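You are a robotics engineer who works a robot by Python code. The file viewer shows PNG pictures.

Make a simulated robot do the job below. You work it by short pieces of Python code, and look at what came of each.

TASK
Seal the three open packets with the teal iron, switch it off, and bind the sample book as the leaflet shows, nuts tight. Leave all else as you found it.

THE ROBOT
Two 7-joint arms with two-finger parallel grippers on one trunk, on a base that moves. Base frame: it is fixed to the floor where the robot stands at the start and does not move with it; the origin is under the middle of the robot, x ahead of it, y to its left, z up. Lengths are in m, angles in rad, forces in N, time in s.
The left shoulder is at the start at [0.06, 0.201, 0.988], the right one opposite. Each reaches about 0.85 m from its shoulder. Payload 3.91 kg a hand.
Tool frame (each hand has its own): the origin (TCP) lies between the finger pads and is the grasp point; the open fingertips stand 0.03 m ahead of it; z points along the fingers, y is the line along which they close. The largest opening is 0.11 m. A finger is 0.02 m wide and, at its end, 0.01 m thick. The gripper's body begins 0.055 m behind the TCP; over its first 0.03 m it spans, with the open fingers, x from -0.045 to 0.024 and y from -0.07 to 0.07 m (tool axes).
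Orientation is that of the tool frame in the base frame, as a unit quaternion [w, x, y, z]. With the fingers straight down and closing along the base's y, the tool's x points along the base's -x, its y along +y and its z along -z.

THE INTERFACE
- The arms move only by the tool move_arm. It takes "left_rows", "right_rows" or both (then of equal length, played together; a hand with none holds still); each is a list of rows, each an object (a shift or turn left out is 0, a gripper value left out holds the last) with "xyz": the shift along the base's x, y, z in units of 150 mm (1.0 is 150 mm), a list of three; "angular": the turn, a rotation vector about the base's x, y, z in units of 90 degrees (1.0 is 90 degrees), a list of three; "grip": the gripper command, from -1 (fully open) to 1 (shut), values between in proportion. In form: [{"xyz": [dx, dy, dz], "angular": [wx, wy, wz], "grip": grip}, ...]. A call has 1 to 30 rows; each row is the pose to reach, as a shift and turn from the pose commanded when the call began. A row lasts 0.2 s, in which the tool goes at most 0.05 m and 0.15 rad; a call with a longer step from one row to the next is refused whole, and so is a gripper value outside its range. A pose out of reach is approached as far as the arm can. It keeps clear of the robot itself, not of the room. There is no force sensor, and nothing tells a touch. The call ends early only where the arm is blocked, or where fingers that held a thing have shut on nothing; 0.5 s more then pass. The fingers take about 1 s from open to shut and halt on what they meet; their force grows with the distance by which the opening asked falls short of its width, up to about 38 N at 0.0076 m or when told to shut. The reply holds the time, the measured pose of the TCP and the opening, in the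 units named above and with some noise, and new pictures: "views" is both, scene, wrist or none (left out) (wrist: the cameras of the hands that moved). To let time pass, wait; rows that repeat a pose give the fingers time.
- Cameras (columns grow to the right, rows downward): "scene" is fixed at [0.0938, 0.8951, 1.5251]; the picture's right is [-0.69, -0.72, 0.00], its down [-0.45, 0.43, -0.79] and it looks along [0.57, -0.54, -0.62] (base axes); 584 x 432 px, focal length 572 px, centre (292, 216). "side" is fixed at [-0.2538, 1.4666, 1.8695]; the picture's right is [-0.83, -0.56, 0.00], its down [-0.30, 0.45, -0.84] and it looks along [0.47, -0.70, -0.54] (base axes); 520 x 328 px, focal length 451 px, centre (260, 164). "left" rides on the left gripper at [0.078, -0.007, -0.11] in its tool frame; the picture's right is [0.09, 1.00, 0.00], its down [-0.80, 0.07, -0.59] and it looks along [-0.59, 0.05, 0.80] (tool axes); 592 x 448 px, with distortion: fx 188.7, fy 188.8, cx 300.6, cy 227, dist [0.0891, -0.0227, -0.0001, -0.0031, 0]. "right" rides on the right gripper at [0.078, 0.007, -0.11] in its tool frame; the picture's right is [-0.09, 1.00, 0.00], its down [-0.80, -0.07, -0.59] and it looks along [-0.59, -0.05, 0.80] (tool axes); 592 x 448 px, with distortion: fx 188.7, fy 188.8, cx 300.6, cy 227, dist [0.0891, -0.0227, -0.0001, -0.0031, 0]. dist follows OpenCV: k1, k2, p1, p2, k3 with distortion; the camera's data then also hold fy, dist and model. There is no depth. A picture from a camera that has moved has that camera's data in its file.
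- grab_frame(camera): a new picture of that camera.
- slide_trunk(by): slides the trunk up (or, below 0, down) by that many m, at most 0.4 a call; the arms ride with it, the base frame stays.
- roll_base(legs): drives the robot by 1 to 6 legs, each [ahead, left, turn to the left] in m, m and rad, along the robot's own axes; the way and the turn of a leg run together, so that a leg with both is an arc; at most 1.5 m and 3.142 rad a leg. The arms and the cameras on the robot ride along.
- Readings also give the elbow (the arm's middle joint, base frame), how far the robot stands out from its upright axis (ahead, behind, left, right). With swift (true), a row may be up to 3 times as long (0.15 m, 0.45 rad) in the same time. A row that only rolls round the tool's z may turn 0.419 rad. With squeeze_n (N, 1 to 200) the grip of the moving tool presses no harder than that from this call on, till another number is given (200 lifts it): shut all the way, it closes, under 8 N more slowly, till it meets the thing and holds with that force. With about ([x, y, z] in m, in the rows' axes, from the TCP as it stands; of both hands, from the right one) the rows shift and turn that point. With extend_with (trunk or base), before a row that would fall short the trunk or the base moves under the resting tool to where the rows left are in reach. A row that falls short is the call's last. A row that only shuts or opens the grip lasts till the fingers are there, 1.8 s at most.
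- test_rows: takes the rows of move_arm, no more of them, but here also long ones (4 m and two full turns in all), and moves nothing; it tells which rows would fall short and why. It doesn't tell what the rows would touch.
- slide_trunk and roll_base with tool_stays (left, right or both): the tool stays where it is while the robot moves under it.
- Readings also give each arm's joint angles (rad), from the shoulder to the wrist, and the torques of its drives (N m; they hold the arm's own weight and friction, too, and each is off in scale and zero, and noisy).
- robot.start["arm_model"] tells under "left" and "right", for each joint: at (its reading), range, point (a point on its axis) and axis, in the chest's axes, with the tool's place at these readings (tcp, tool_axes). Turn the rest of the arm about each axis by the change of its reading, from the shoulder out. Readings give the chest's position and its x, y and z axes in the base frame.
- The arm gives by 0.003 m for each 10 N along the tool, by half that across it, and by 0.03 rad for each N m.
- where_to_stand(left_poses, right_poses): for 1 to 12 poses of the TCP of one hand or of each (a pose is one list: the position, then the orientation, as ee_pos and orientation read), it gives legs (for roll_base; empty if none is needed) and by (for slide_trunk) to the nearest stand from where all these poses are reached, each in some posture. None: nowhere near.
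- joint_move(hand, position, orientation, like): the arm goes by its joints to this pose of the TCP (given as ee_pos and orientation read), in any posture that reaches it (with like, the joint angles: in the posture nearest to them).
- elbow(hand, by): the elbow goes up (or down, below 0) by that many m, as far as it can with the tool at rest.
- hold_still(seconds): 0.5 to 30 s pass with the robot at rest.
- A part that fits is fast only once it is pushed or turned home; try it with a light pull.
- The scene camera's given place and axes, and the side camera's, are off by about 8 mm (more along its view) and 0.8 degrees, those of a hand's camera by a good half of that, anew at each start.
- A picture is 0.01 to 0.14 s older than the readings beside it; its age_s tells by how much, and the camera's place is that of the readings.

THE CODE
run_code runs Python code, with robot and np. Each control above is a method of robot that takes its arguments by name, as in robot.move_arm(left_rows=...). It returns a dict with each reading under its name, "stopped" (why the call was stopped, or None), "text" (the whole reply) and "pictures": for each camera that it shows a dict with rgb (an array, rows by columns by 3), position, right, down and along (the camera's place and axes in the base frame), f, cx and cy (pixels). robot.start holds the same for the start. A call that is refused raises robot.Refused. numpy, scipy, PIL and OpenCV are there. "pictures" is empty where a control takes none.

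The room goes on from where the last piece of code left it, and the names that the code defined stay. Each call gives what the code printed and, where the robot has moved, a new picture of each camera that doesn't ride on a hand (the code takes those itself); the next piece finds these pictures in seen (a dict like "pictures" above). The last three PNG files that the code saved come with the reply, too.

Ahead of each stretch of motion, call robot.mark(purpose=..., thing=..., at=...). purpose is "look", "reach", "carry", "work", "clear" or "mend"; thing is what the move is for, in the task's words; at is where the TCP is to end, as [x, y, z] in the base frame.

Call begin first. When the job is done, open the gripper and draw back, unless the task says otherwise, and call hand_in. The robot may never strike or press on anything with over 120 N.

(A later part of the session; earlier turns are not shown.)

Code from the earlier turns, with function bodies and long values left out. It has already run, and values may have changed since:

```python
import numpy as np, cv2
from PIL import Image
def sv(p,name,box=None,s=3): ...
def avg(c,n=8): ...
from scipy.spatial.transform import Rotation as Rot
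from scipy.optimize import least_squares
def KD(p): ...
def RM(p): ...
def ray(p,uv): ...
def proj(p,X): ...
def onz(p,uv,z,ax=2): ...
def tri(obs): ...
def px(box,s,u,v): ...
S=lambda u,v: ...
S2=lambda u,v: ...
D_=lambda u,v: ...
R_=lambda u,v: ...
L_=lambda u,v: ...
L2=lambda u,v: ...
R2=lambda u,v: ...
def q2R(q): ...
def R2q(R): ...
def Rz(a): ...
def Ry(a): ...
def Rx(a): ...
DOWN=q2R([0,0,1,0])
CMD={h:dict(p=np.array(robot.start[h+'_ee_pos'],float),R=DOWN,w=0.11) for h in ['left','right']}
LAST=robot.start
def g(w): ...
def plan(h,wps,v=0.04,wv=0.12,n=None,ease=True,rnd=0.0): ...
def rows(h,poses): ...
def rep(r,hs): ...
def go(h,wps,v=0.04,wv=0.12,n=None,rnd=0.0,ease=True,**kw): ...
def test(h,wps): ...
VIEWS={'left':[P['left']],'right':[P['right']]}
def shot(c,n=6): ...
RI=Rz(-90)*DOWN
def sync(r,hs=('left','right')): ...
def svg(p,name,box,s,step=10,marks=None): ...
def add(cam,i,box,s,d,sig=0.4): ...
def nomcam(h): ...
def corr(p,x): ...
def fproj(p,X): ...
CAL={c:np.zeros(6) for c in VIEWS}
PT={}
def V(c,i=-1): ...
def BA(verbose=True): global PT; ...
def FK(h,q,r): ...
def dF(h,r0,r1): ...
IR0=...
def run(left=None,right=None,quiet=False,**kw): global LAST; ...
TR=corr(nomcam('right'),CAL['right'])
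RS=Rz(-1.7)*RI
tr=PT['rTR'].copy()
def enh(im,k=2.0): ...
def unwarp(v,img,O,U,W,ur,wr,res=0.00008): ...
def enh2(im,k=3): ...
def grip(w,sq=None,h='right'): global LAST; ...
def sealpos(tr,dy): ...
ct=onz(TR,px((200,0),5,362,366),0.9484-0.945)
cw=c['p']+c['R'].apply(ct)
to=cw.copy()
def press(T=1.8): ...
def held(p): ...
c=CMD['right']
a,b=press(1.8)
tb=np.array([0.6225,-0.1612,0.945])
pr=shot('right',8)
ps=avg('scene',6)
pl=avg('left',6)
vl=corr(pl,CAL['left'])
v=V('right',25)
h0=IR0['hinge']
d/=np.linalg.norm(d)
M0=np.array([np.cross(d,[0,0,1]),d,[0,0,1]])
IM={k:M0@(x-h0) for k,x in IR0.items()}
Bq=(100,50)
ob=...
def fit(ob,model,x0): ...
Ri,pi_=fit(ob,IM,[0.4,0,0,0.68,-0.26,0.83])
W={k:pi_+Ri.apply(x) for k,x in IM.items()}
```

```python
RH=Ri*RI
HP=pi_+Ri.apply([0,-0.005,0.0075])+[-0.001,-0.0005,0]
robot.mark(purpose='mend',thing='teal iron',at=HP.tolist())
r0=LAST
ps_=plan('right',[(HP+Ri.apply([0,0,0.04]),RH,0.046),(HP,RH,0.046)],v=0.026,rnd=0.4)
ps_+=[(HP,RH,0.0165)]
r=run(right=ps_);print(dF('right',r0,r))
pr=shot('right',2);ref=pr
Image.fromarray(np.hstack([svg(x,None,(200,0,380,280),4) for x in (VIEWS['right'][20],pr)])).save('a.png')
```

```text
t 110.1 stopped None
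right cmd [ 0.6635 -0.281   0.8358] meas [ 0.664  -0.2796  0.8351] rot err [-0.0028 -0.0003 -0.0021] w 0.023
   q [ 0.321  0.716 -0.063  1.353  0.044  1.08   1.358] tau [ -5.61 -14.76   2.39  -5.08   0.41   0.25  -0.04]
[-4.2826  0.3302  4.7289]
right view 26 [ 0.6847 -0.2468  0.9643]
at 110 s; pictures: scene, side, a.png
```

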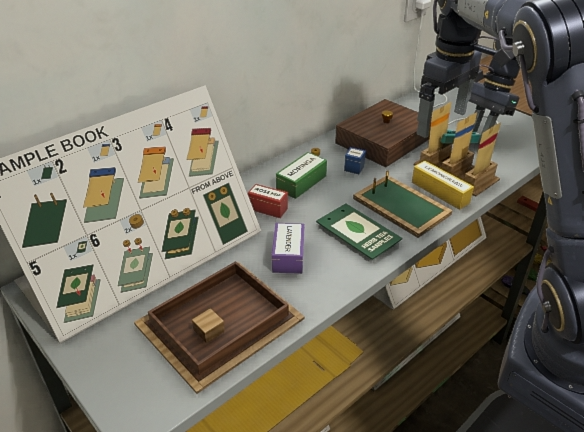

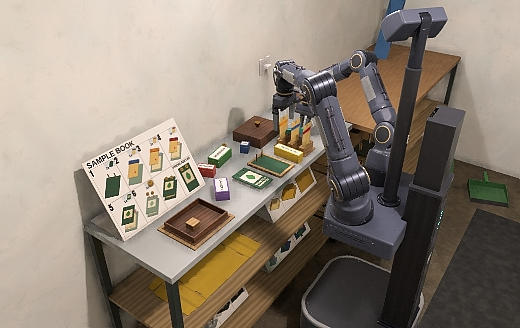

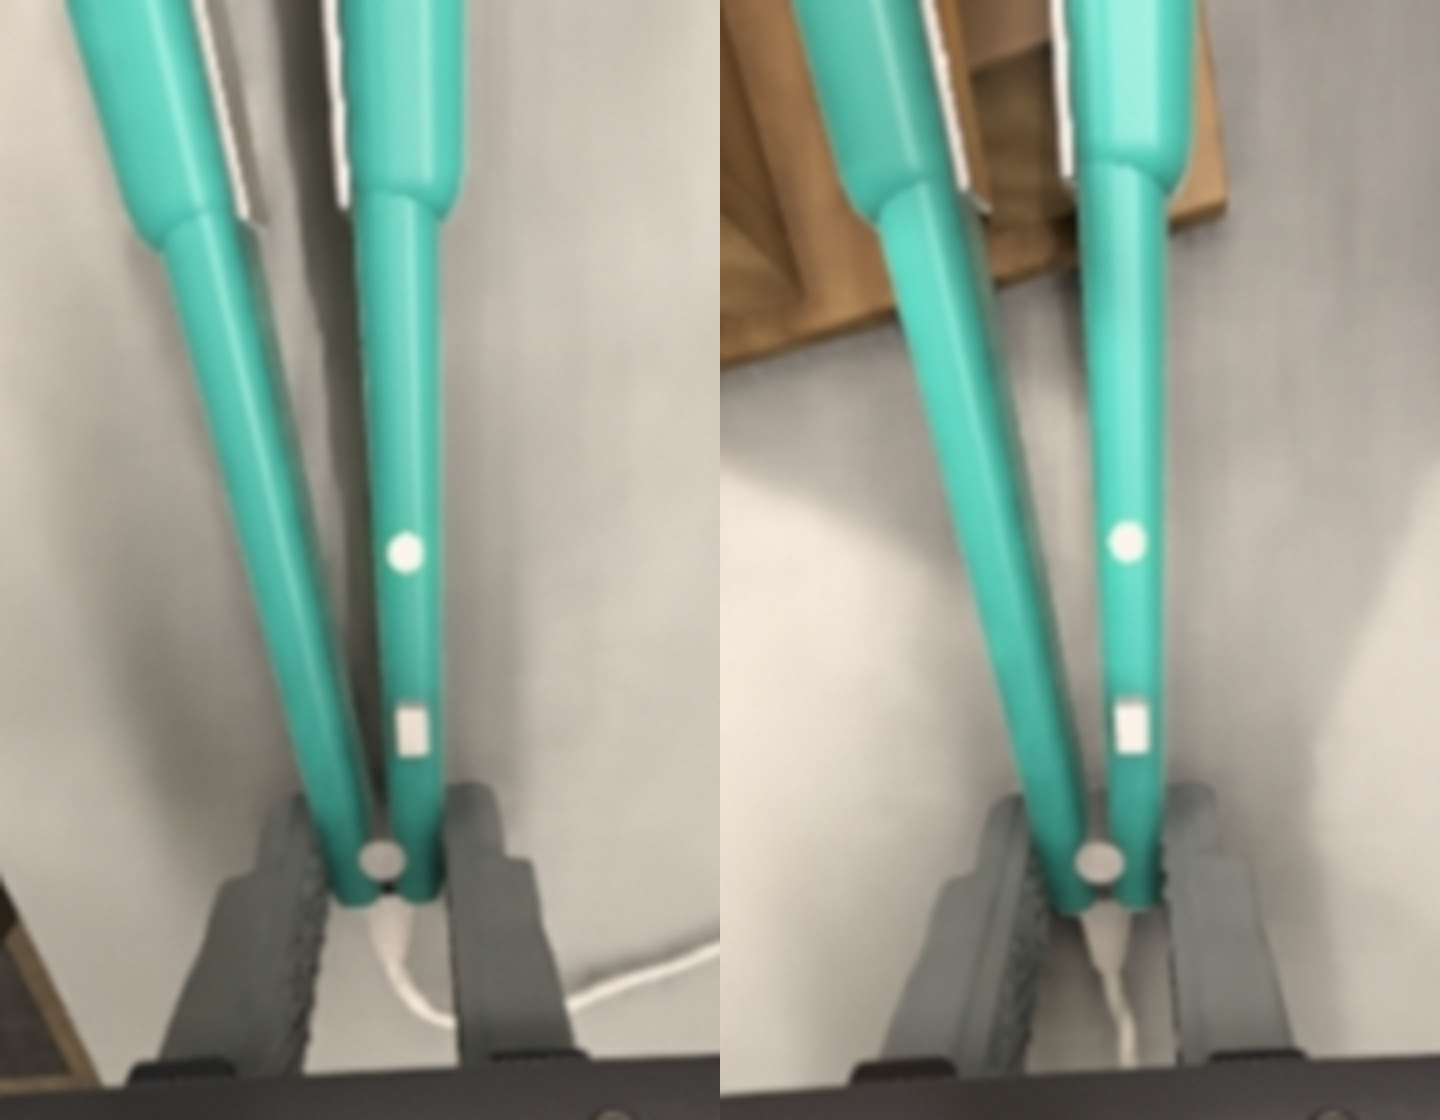

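```python
RL=Rz(-1.7)*Rx(-55)*Rz(90)*DOWN
XH=0.0925;ZS=0.9525
to=np.array([0.6835,-0.1625,0.945])
def leftpos(tr,dy,d=0.108):
    y=tr[1]+dy+(d-0.087)+0.022;return np.array([tr[0]+0.03*(y-tr[1]),y,0.9495])
pre=sealpos(to,-0.072);lp=leftpos(to,0.03)+[0,0.03,0.004]
test('left',[([0.64,0.02,1.02],RL),(lp,RL),(leftpos(tb,0.0),RL),(leftpos(tr,0.0),RL)])
robot.mark(purpose='mend',thing='teal iron',at=pre.tolist())
c=CMD['right']['p']
pR=plan('right',[(c+[-0.002,-0.012,0.006],RH),(c+[-0.005,-0.048,0.016],RH),(pre+[0,-0.008,-0.02],RS),(pre,RS)],v=0.012,wv=0.08,n=20,rnd=0.5)
pL=plan('left',[([0.665,-0.01,0.995],RL,0.058),(lp,RL,0.058)],v=0.02,n=20,rnd=0.8)
r=run(left=pL,right=pR)
pl=shot('left',8);pr=shot('right',3)
svg(pl,'a.png',(140,40,592,280),4)
Image.fromarray(np.hstack([svg(x,None,(200,0,380,280),4) for x in (ref,pr)])).save('b.png')
```

```text
every row is in reach
t 115.3 stopped None
left cmd [ 0.6857 -0.0595  0.9535] meas [ 0.6829 -0.0581  0.9546] rot err [ 0.0035 -0.003   0.0025] w 0.0579
   q [-0.333  0.887 -0.014  1.306  0.77   0.92   1.395] tau [ -7.88 -21.01   1.87  -5.67   0.4    0.37  -0.06]
right cmd [ 0.6786 -0.327   0.9525] meas [ 0.6798 -0.3291  0.9511] rot err [-0.0028  0.     -0.0014] w 0.023
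   q [ 0.112  0.585 -0.187  1.192 -0.25   1.286  1.403] tau [ -5.78 -14.56   1.87  -6.44   0.09   0.04   0.02]
left view 3 [ 0.6912 -0.0134  1.0835]
right view 27 [ 0.6895 -0.2503  1.0613]
at 115 s; pictures: scene, side, a.png, b.png
```

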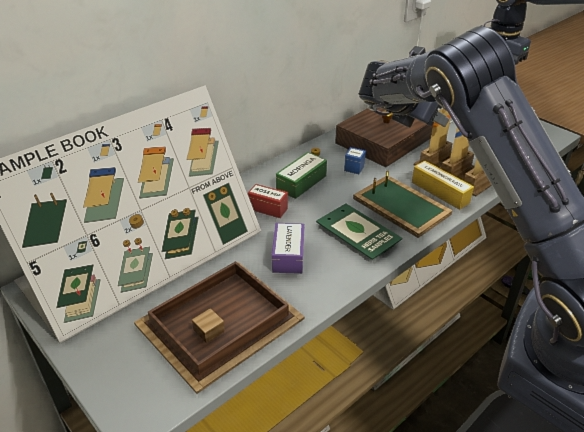

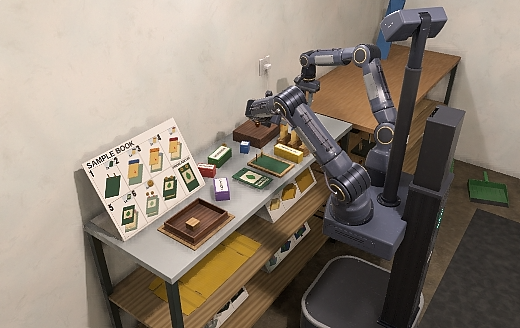

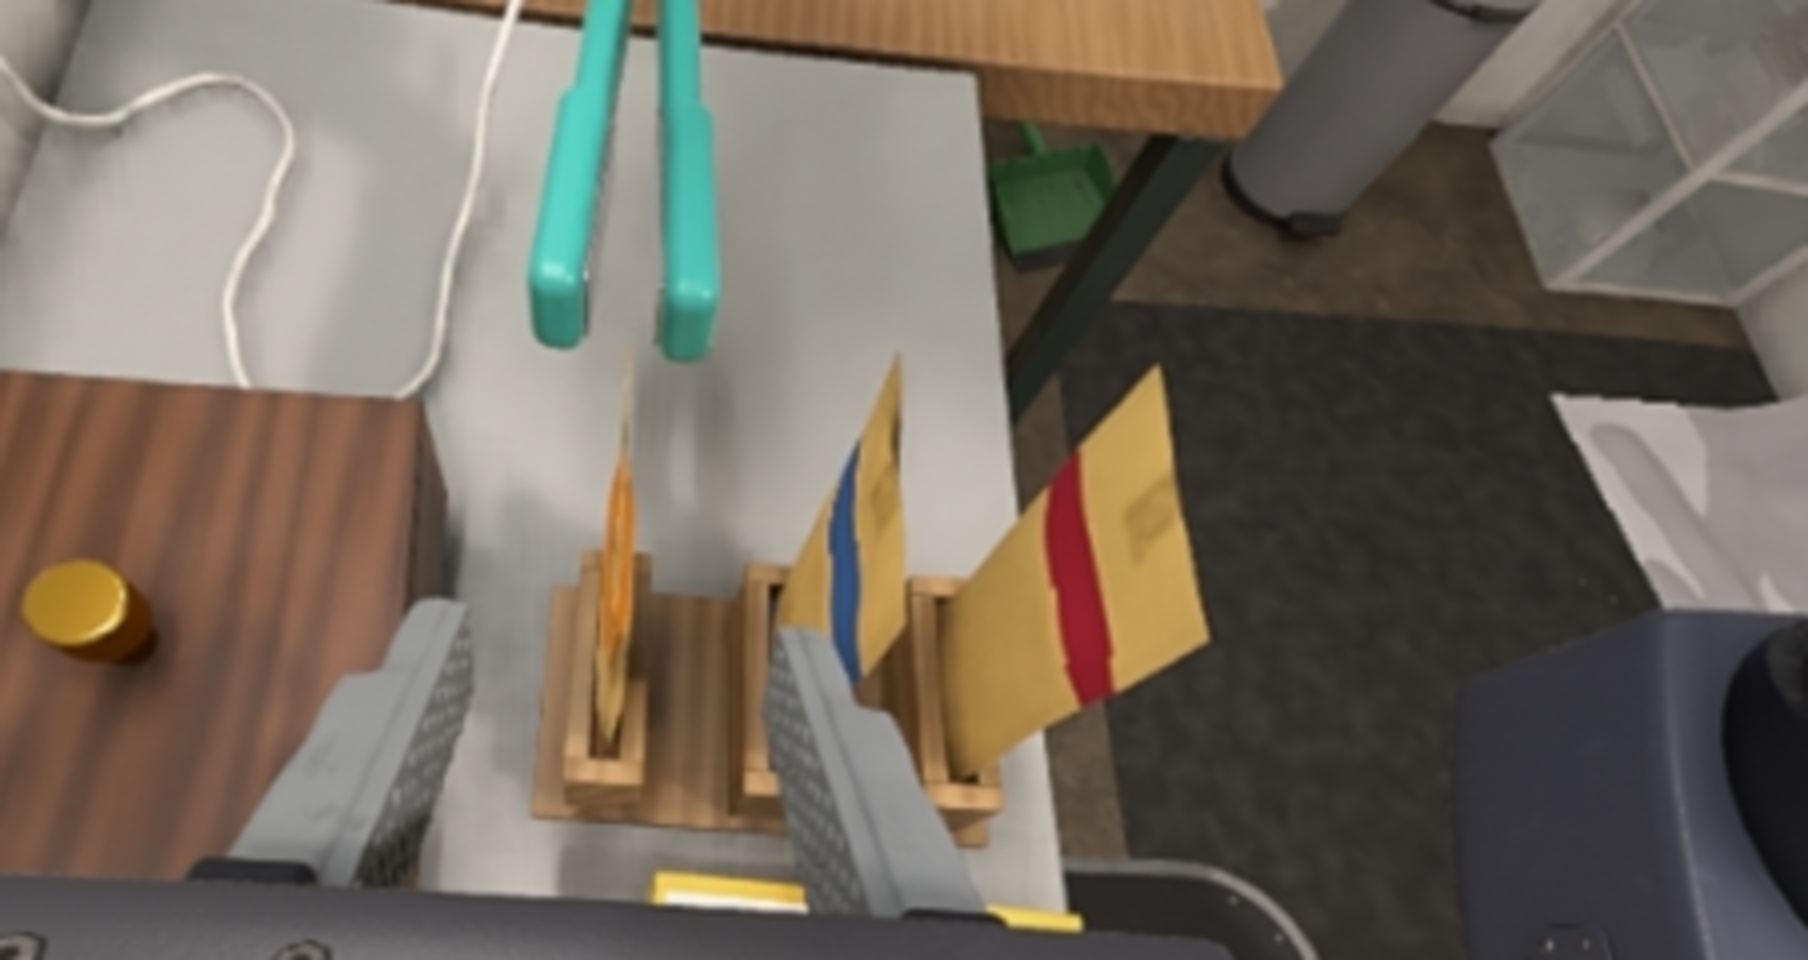

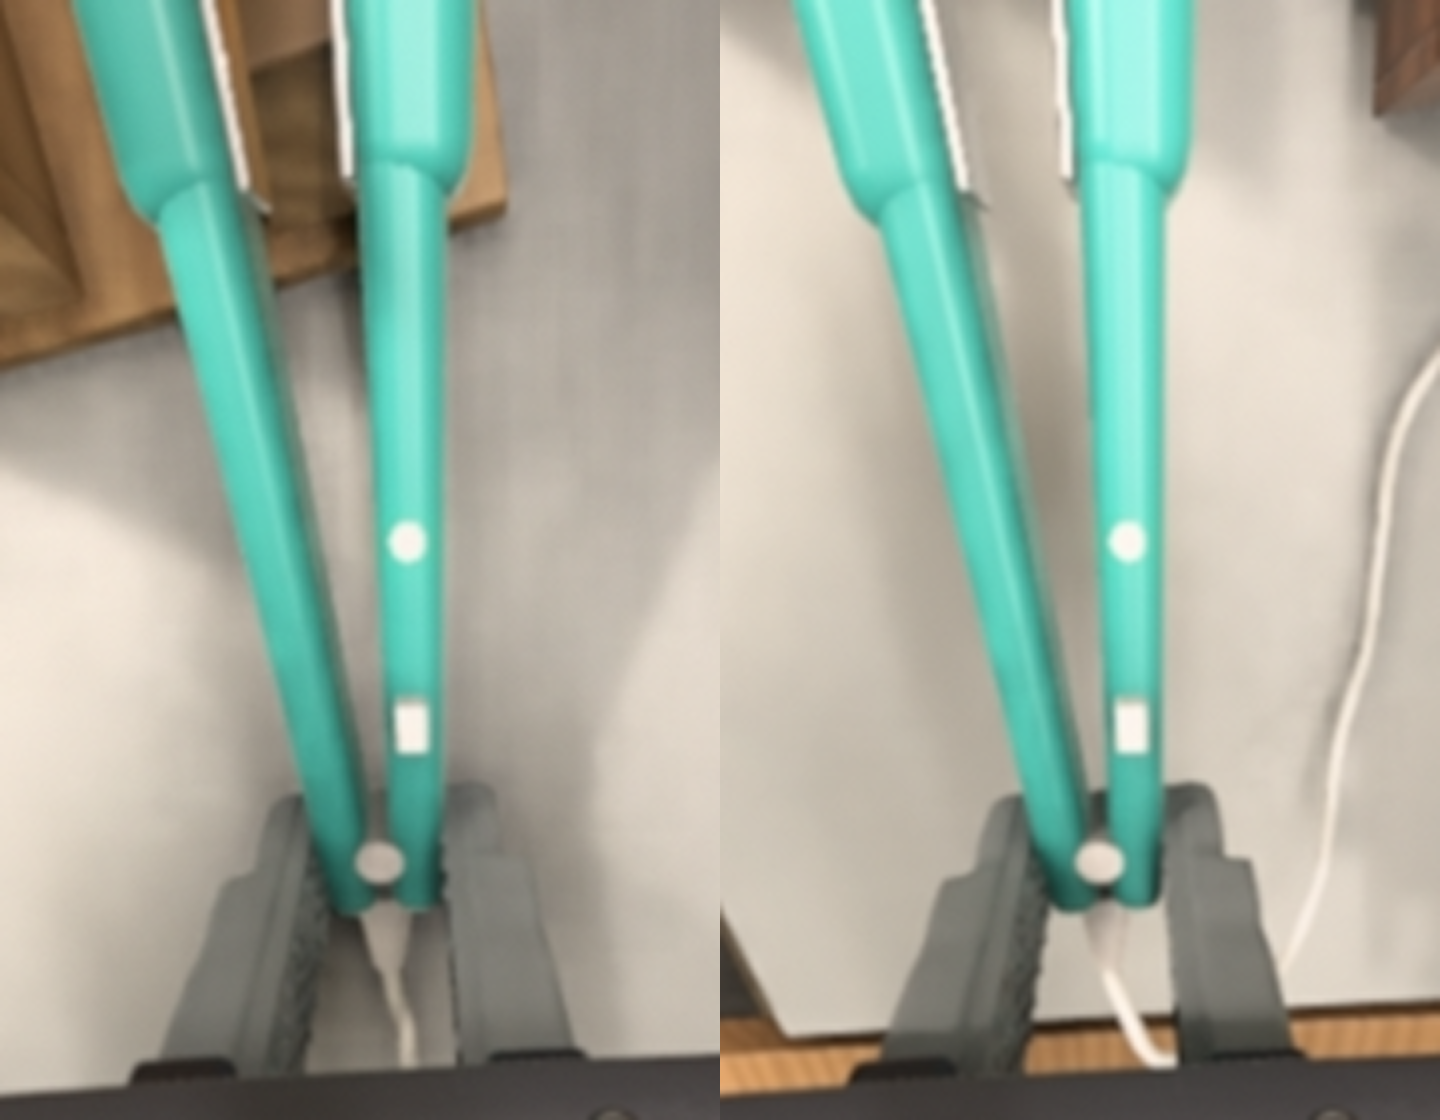

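```python
svg(pl,'a.png',(260,50,460,230),9)
svg(pl,'b.png',(250,0,350,140),11)
```

```text
at 115 s; pictures: a.png, b.png
```

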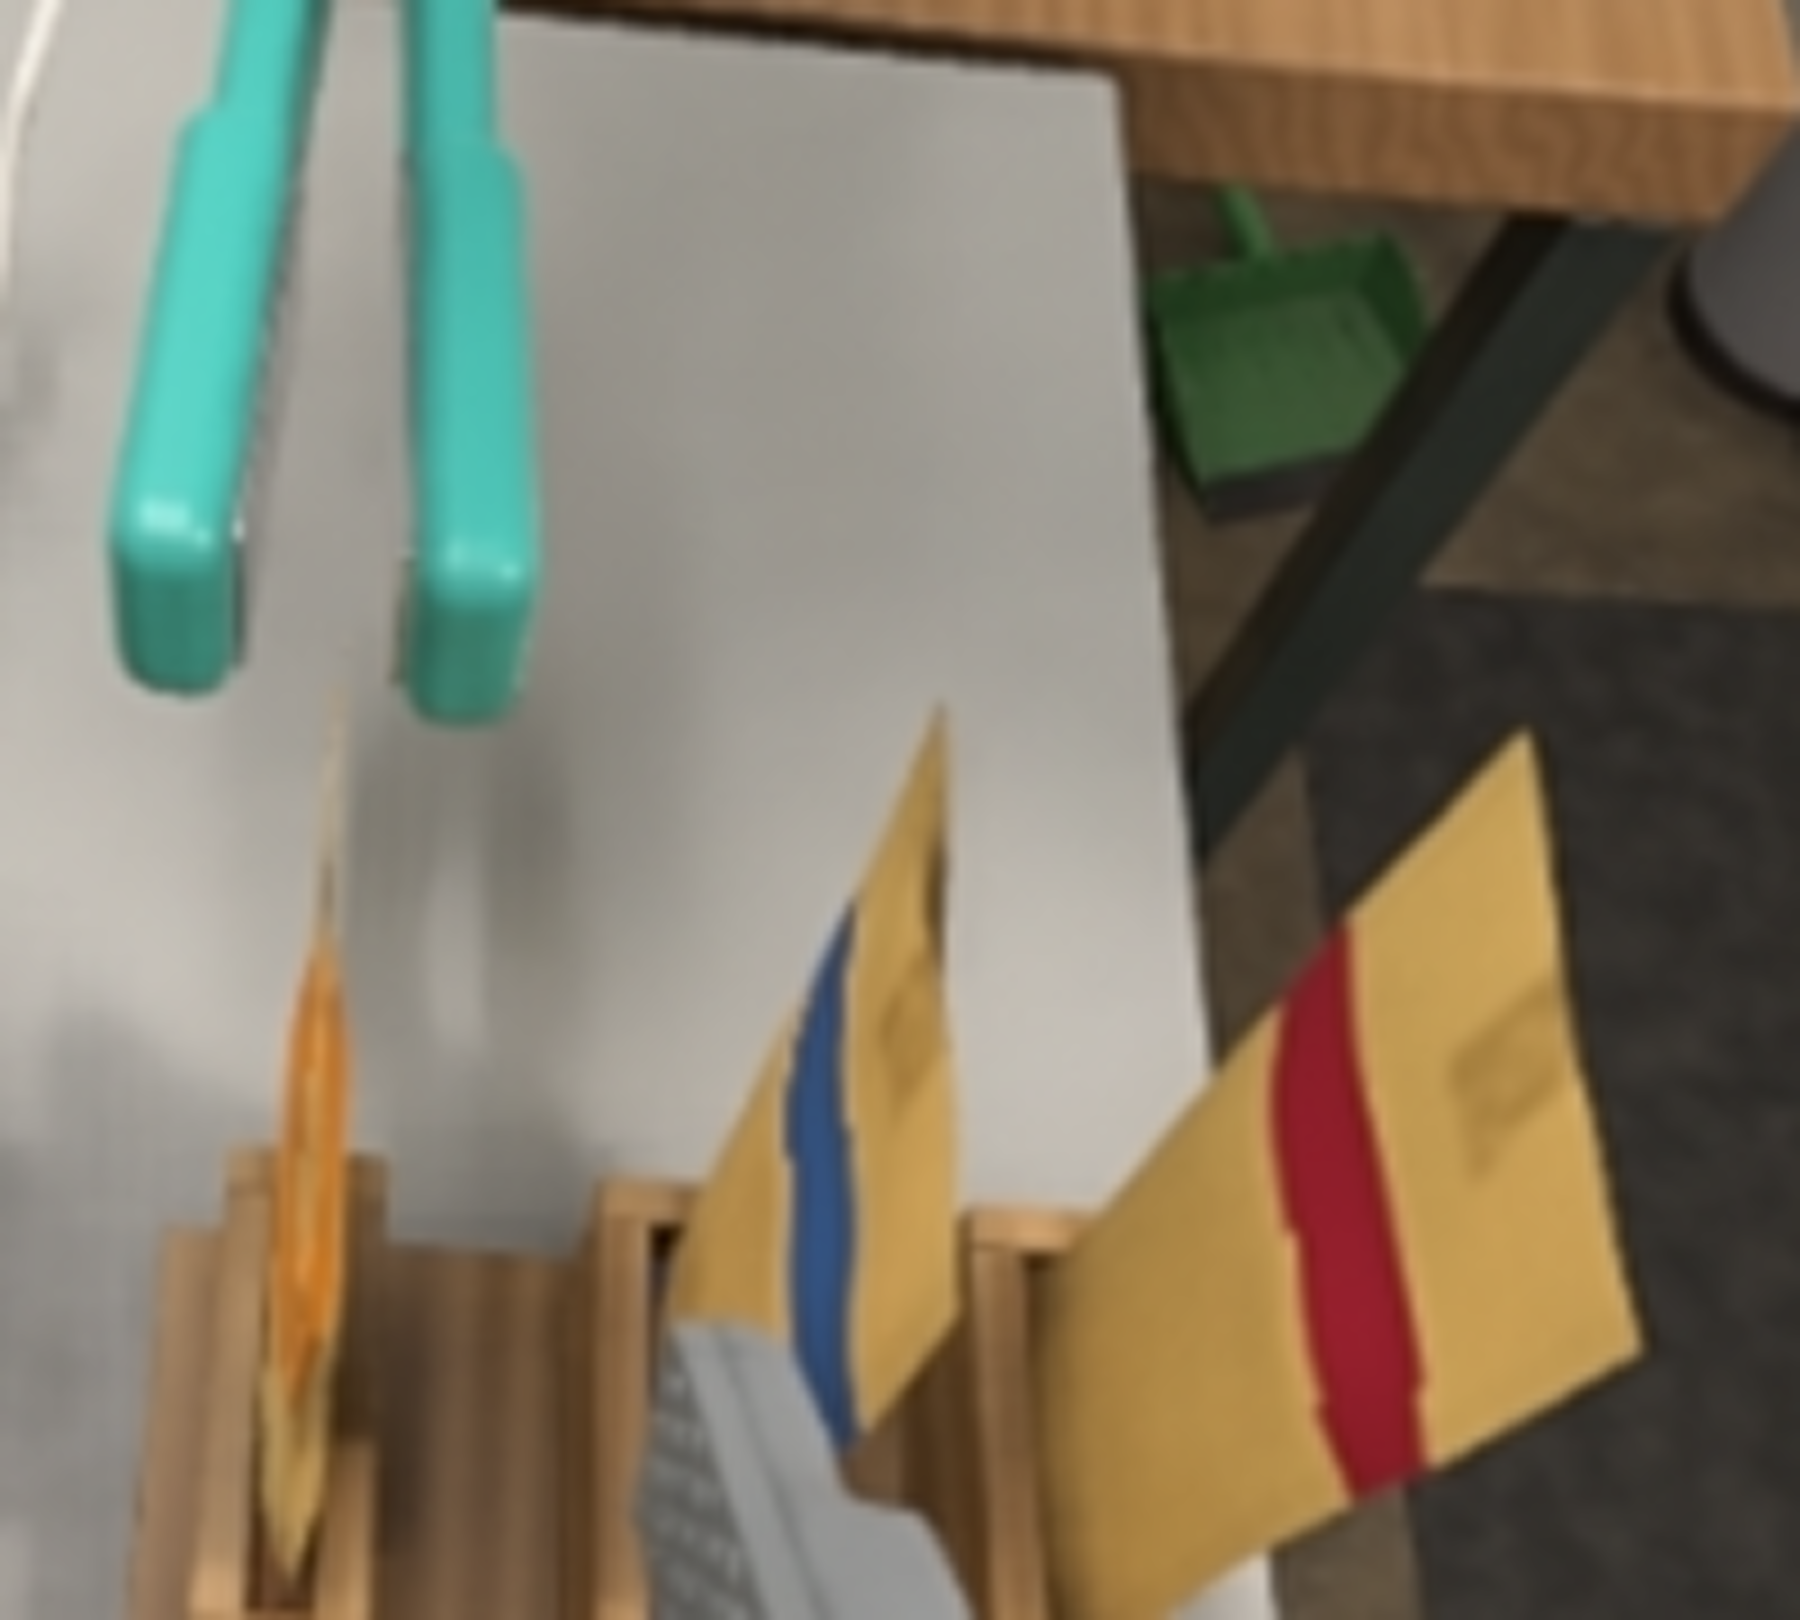

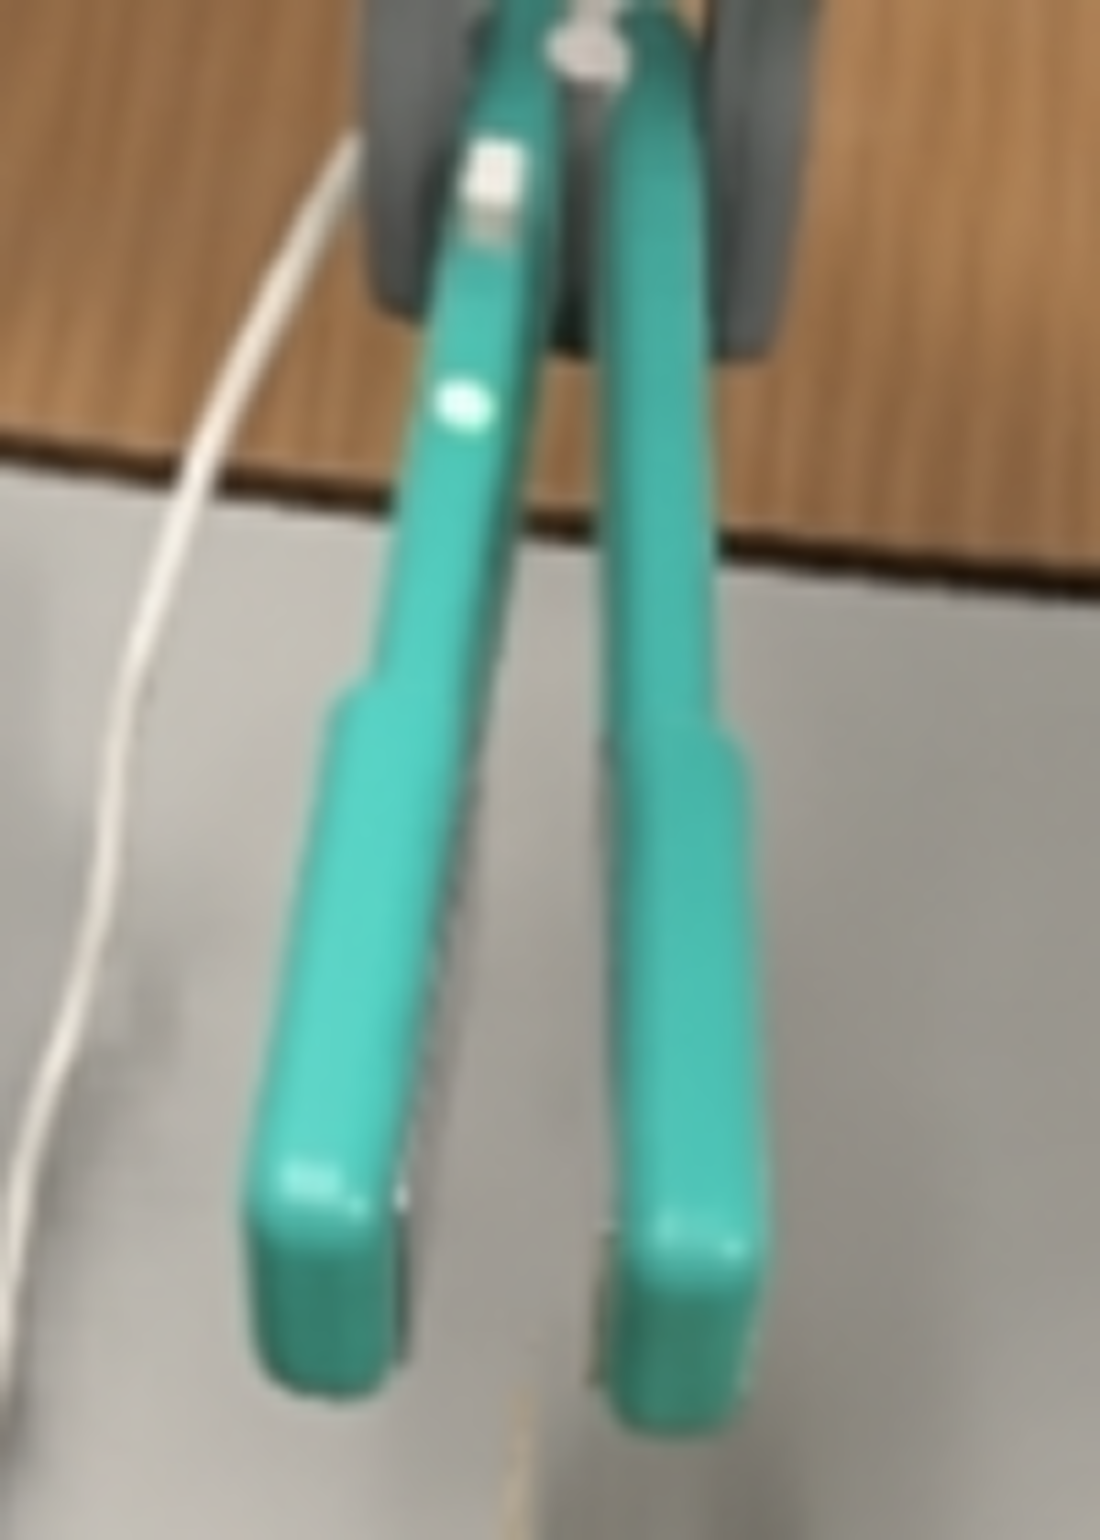

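```python
vl=V('left',3);v=V('right',27);Bl=(250,0)
ob=[(vl,'hinge',px(Bl,11,588,52)),(vl,'sw',px(Bl,11,496,172)),(vl,'led',px(Bl,11,464,405)),(vl,'peF',px(Bl,11,402,1194)),(vl,'peN',px(Bl,11,608,1227)),
    (v,'hinge',px((200,0),4,1099-720,862)),(v,'sw',px((200,0),4,1131-720,730)),(v,'led',px((200,0),4,1127-720,542)),(v,'psN',px((200,0),4,965-720,191)),(v,'psF',px((200,0),4,1067-720,178))]
Ri,pi_=fit(ob,IM,[0,0,0,0.68,-0.32,0.945]);print(Ri.as_euler('ZXY',degrees=True),pi_)
W={k:pi_+Ri.apply(x) for k,x in IM.items()};print(W)
for k,uv in dict(oTR=(340,690),bTR=(942,700),bTL=(962,1305),rTR=(1528,728),rTL=(1645,1350)).items(): print(k,onz(vl,px((260,50),9,*uv),0.945),PT[k])
```

```text
res [ 0.4 -0.3  0.2 -1.   0.3 -0.5  0.3  0.4 -0.  -0.7 -0.1 -1.4  0.1 -1.1 -0.3 -1.   0.6  0.3 -0.   0.9]
[-2.1156 -0.793   1.185 ] [ 0.6797 -0.3221  0.9438]
{'peN': array([ 0.6762, -0.1789,  0.939 ]), 'peF': array([ 0.6937, -0.1796,  0.9386]), 'psN': array([ 0.6772, -0.2348,  0.9397]), 'psF': array([ 0.6886, -0.2352,  0.9395]), 'led': array([ 0.691 , -0.2706,  0.9429]), 'sw': array([ 0.6888, -0.2963,  0.9471]), 'hinge': array([ 0.6797, -0.3221,  0.9438]), 'oN': array([ 0.6662, -0.2413,  0.938 ]), 'oF': array([ 0.6994, -0.2435,  0.9373])}
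oTR [ 0.6831 -0.1534  0.945 ] [ 0.684  -0.1625  0.9454]
bTR [ 0.6222 -0.1573  0.945 ] [ 0.6233 -0.1604  0.9447]
bTL [ 0.6254 -0.0894  0.945 ] [ 0.625  -0.0911  0.9457]
rTR [ 0.5622 -0.1574  0.945 ] [ 0.5629 -0.1594  0.9442]
rTL [ 0.5641 -0.0877  0.945 ] [ 0.5648 -0.0901  0.9443]
at 115 s; pictures: none, as the robot has not moved
```

```python
ZS=0.9565;OFF=np.array([-0.0018,0,0])
def both(lw,rw,n,rnd=0.0,**kw):
    return run(left=plan('left',lw,v=0.02,n=n,rnd=rnd),right=plan('right',rw,v=0.02,n=n,rnd=rnd),**kw)
robot.mark(purpose='carry',thing='teal iron to the orange packet',at=(sealpos(to,0.043)+OFF).tolist())
r=both([(leftpos(to,0.043),RL)],[(sealpos(to,-0.06)+OFF,RS),(sealpos(to,0.043)+OFF,RS)],8)
pl=shot('left',3);pr=shot('right',3)
svg(pl,'a.png',(200,40,460,280),6);svg(pr,'b.png',(100,0,400,240),5)
```

```text
t 117.3 stopped None
left cmd [ 0.6861 -0.0765  0.9495] meas [ 0.6835 -0.076   0.9493] rot err [ 0.0035 -0.003   0.0025] w 0.0579
   q [-0.356  0.916 -0.009  1.283  0.773  0.901  1.408] tau [ -7.47 -21.56   2.    -5.82   0.46   0.19  -0.14]
right cmd [ 0.6802 -0.212   0.9565] meas [ 0.6824 -0.2116  0.9544] rot err [-0.0042  0.0015 -0.0014] w 0.023
   q [-0.091  0.581 -0.136  1.314 -0.295  1.253  1.677] tau [ -5.57 -13.09   2.14  -6.73   0.19   0.1   -0.03]
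left view 4 [ 0.6922 -0.0289  1.0772]
right view 28 [ 0.6913 -0.134   1.0647]
at 117 s; pictures: scene, side, a.png, b.png
```

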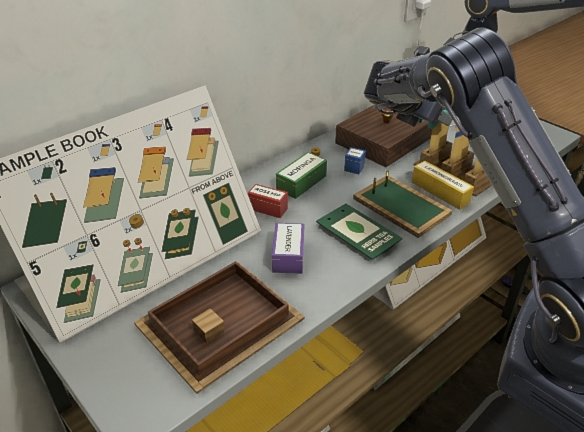

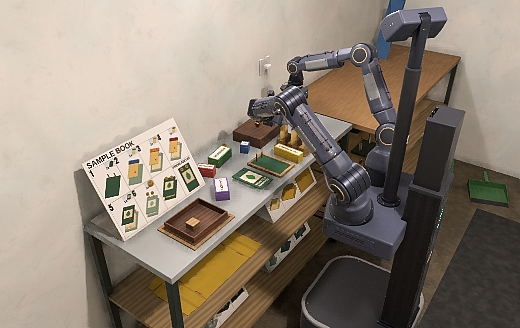

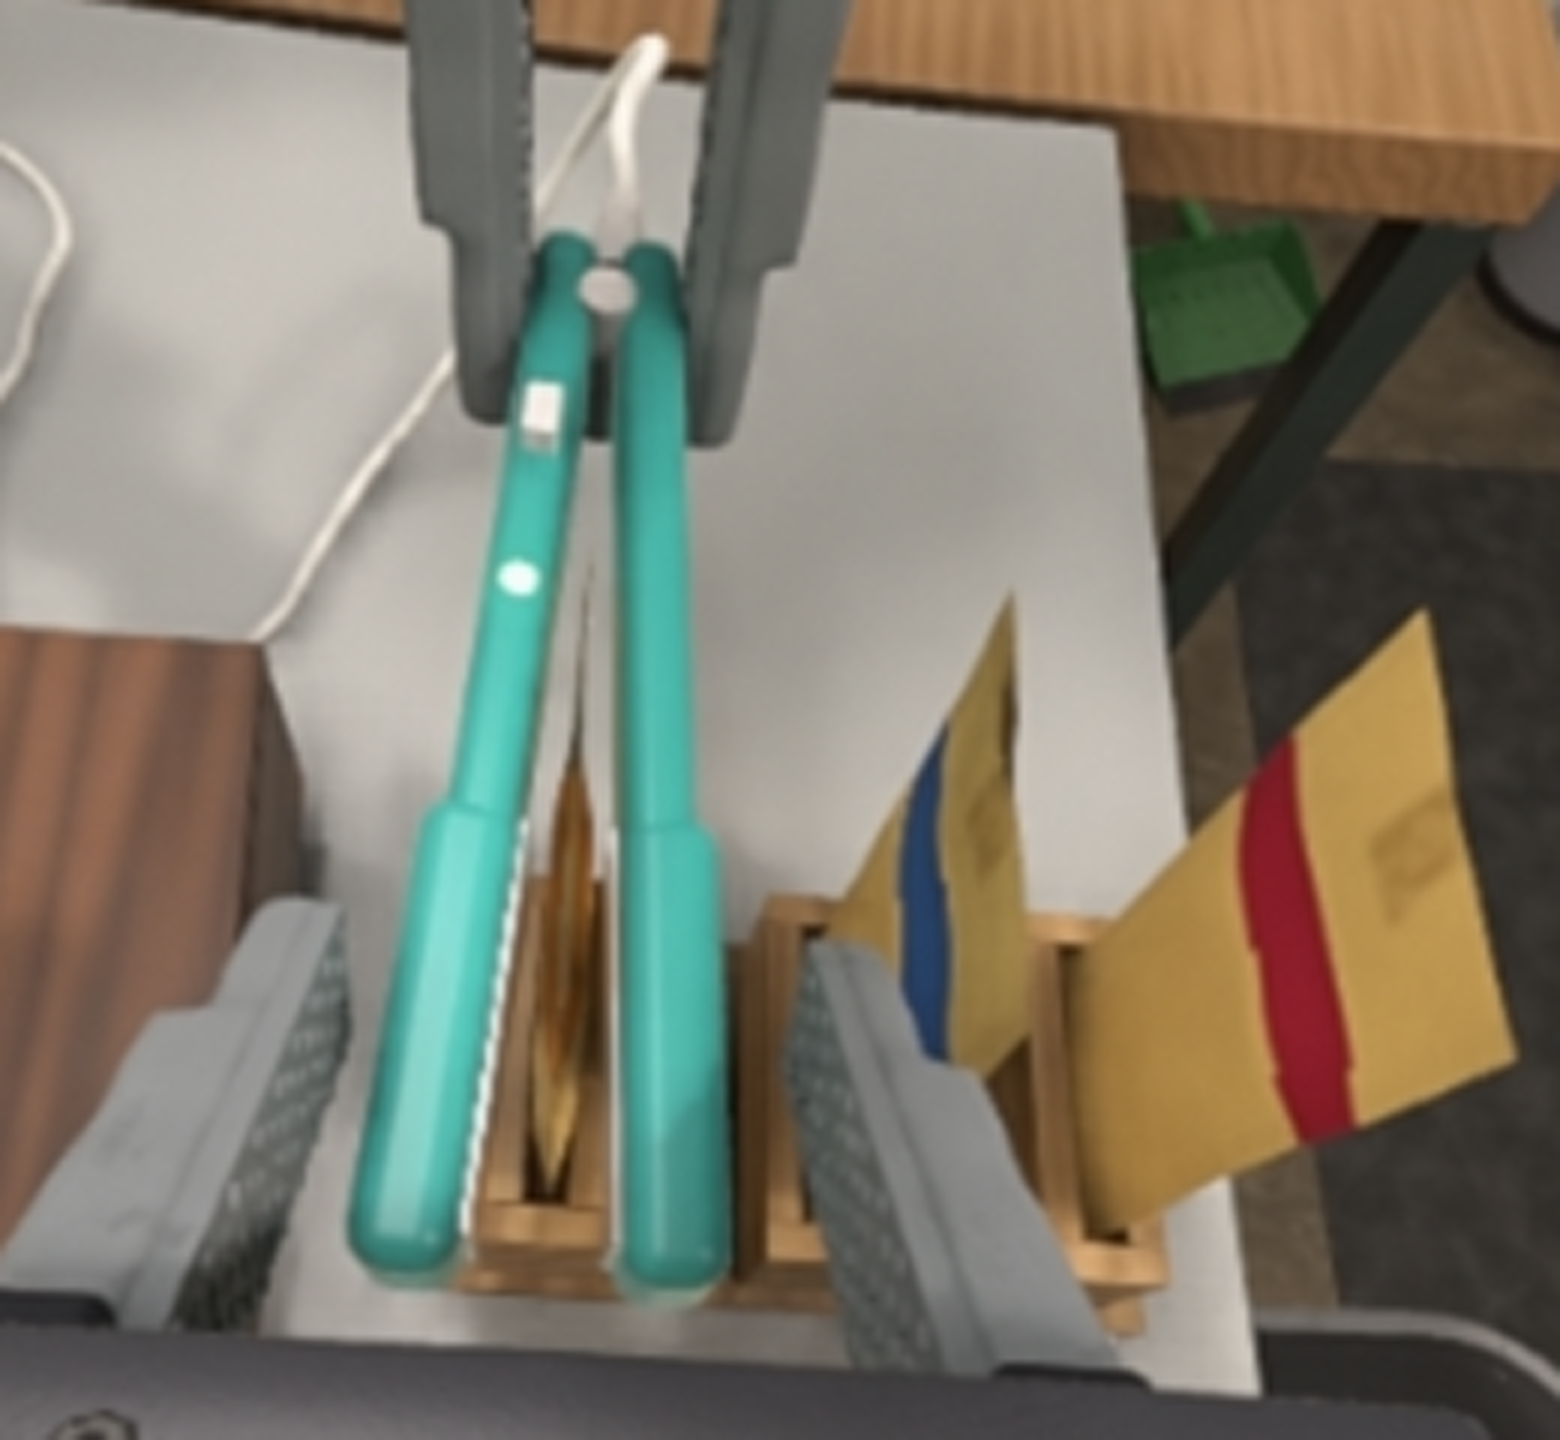

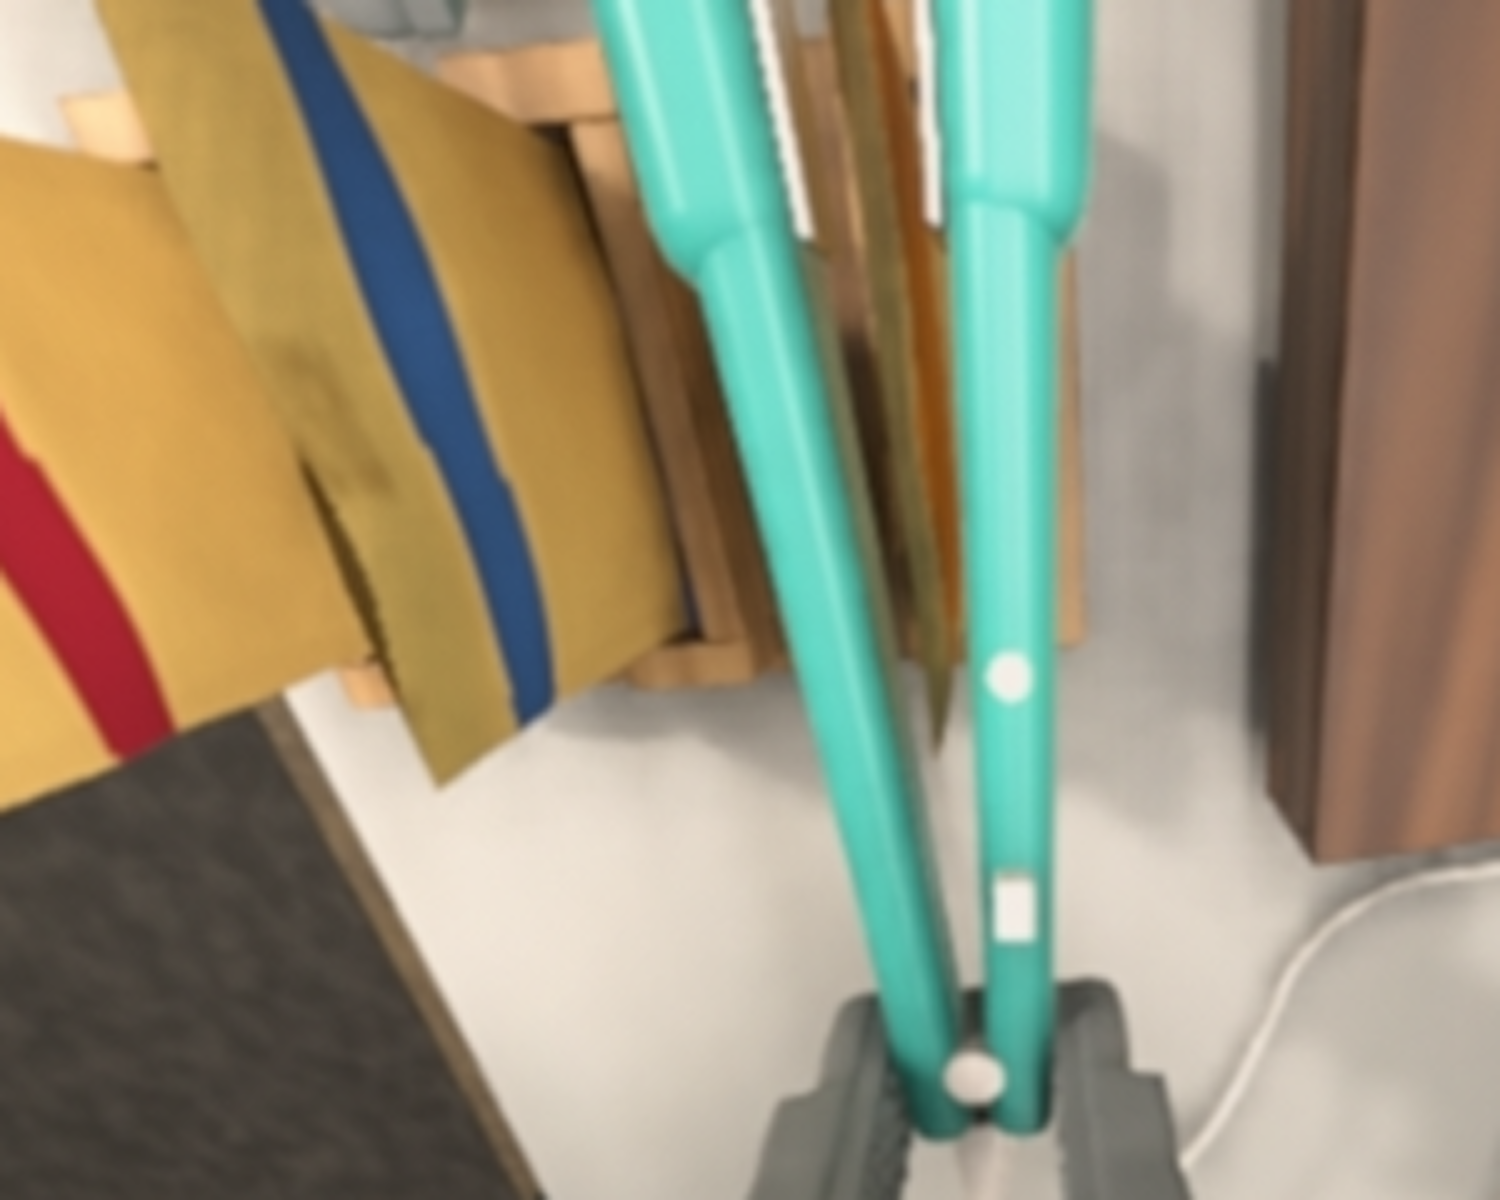

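```python
def press2(T=3.0,w=0.024):
    r0=LAST
    r=grip(w,h='left');print('  FL',dF('left',r0,r),'FR',dF('right',r0,r),r['right_gripper_width'])
    robot.hold_still(seconds=T);a=avg('left',1)
    r=grip(0.058,h='left');b=avg('left',1);print(r['right_gripper_width'])
    return a,b
robot.mark(purpose='work',thing='seal the orange packet with the teal iron',at=CMD['left']['p'].tolist())
a,b=press2(3.0)
Image.fromarray(np.hstack([svg(x,None,(230,60,370,280),6) for x in (a,b)])).save('a.png')
```

```text
grip 0.024 None -> 0.0294 t 118.8
  FL [-1.1549 -2.2645 -0.4978] FR [0.2296 1.75   0.454 ] 0.0229
  grip 0.058 None -> 0.0576 t 122.8
0.0231
at 123 s; pictures: scene, side, a.png
```

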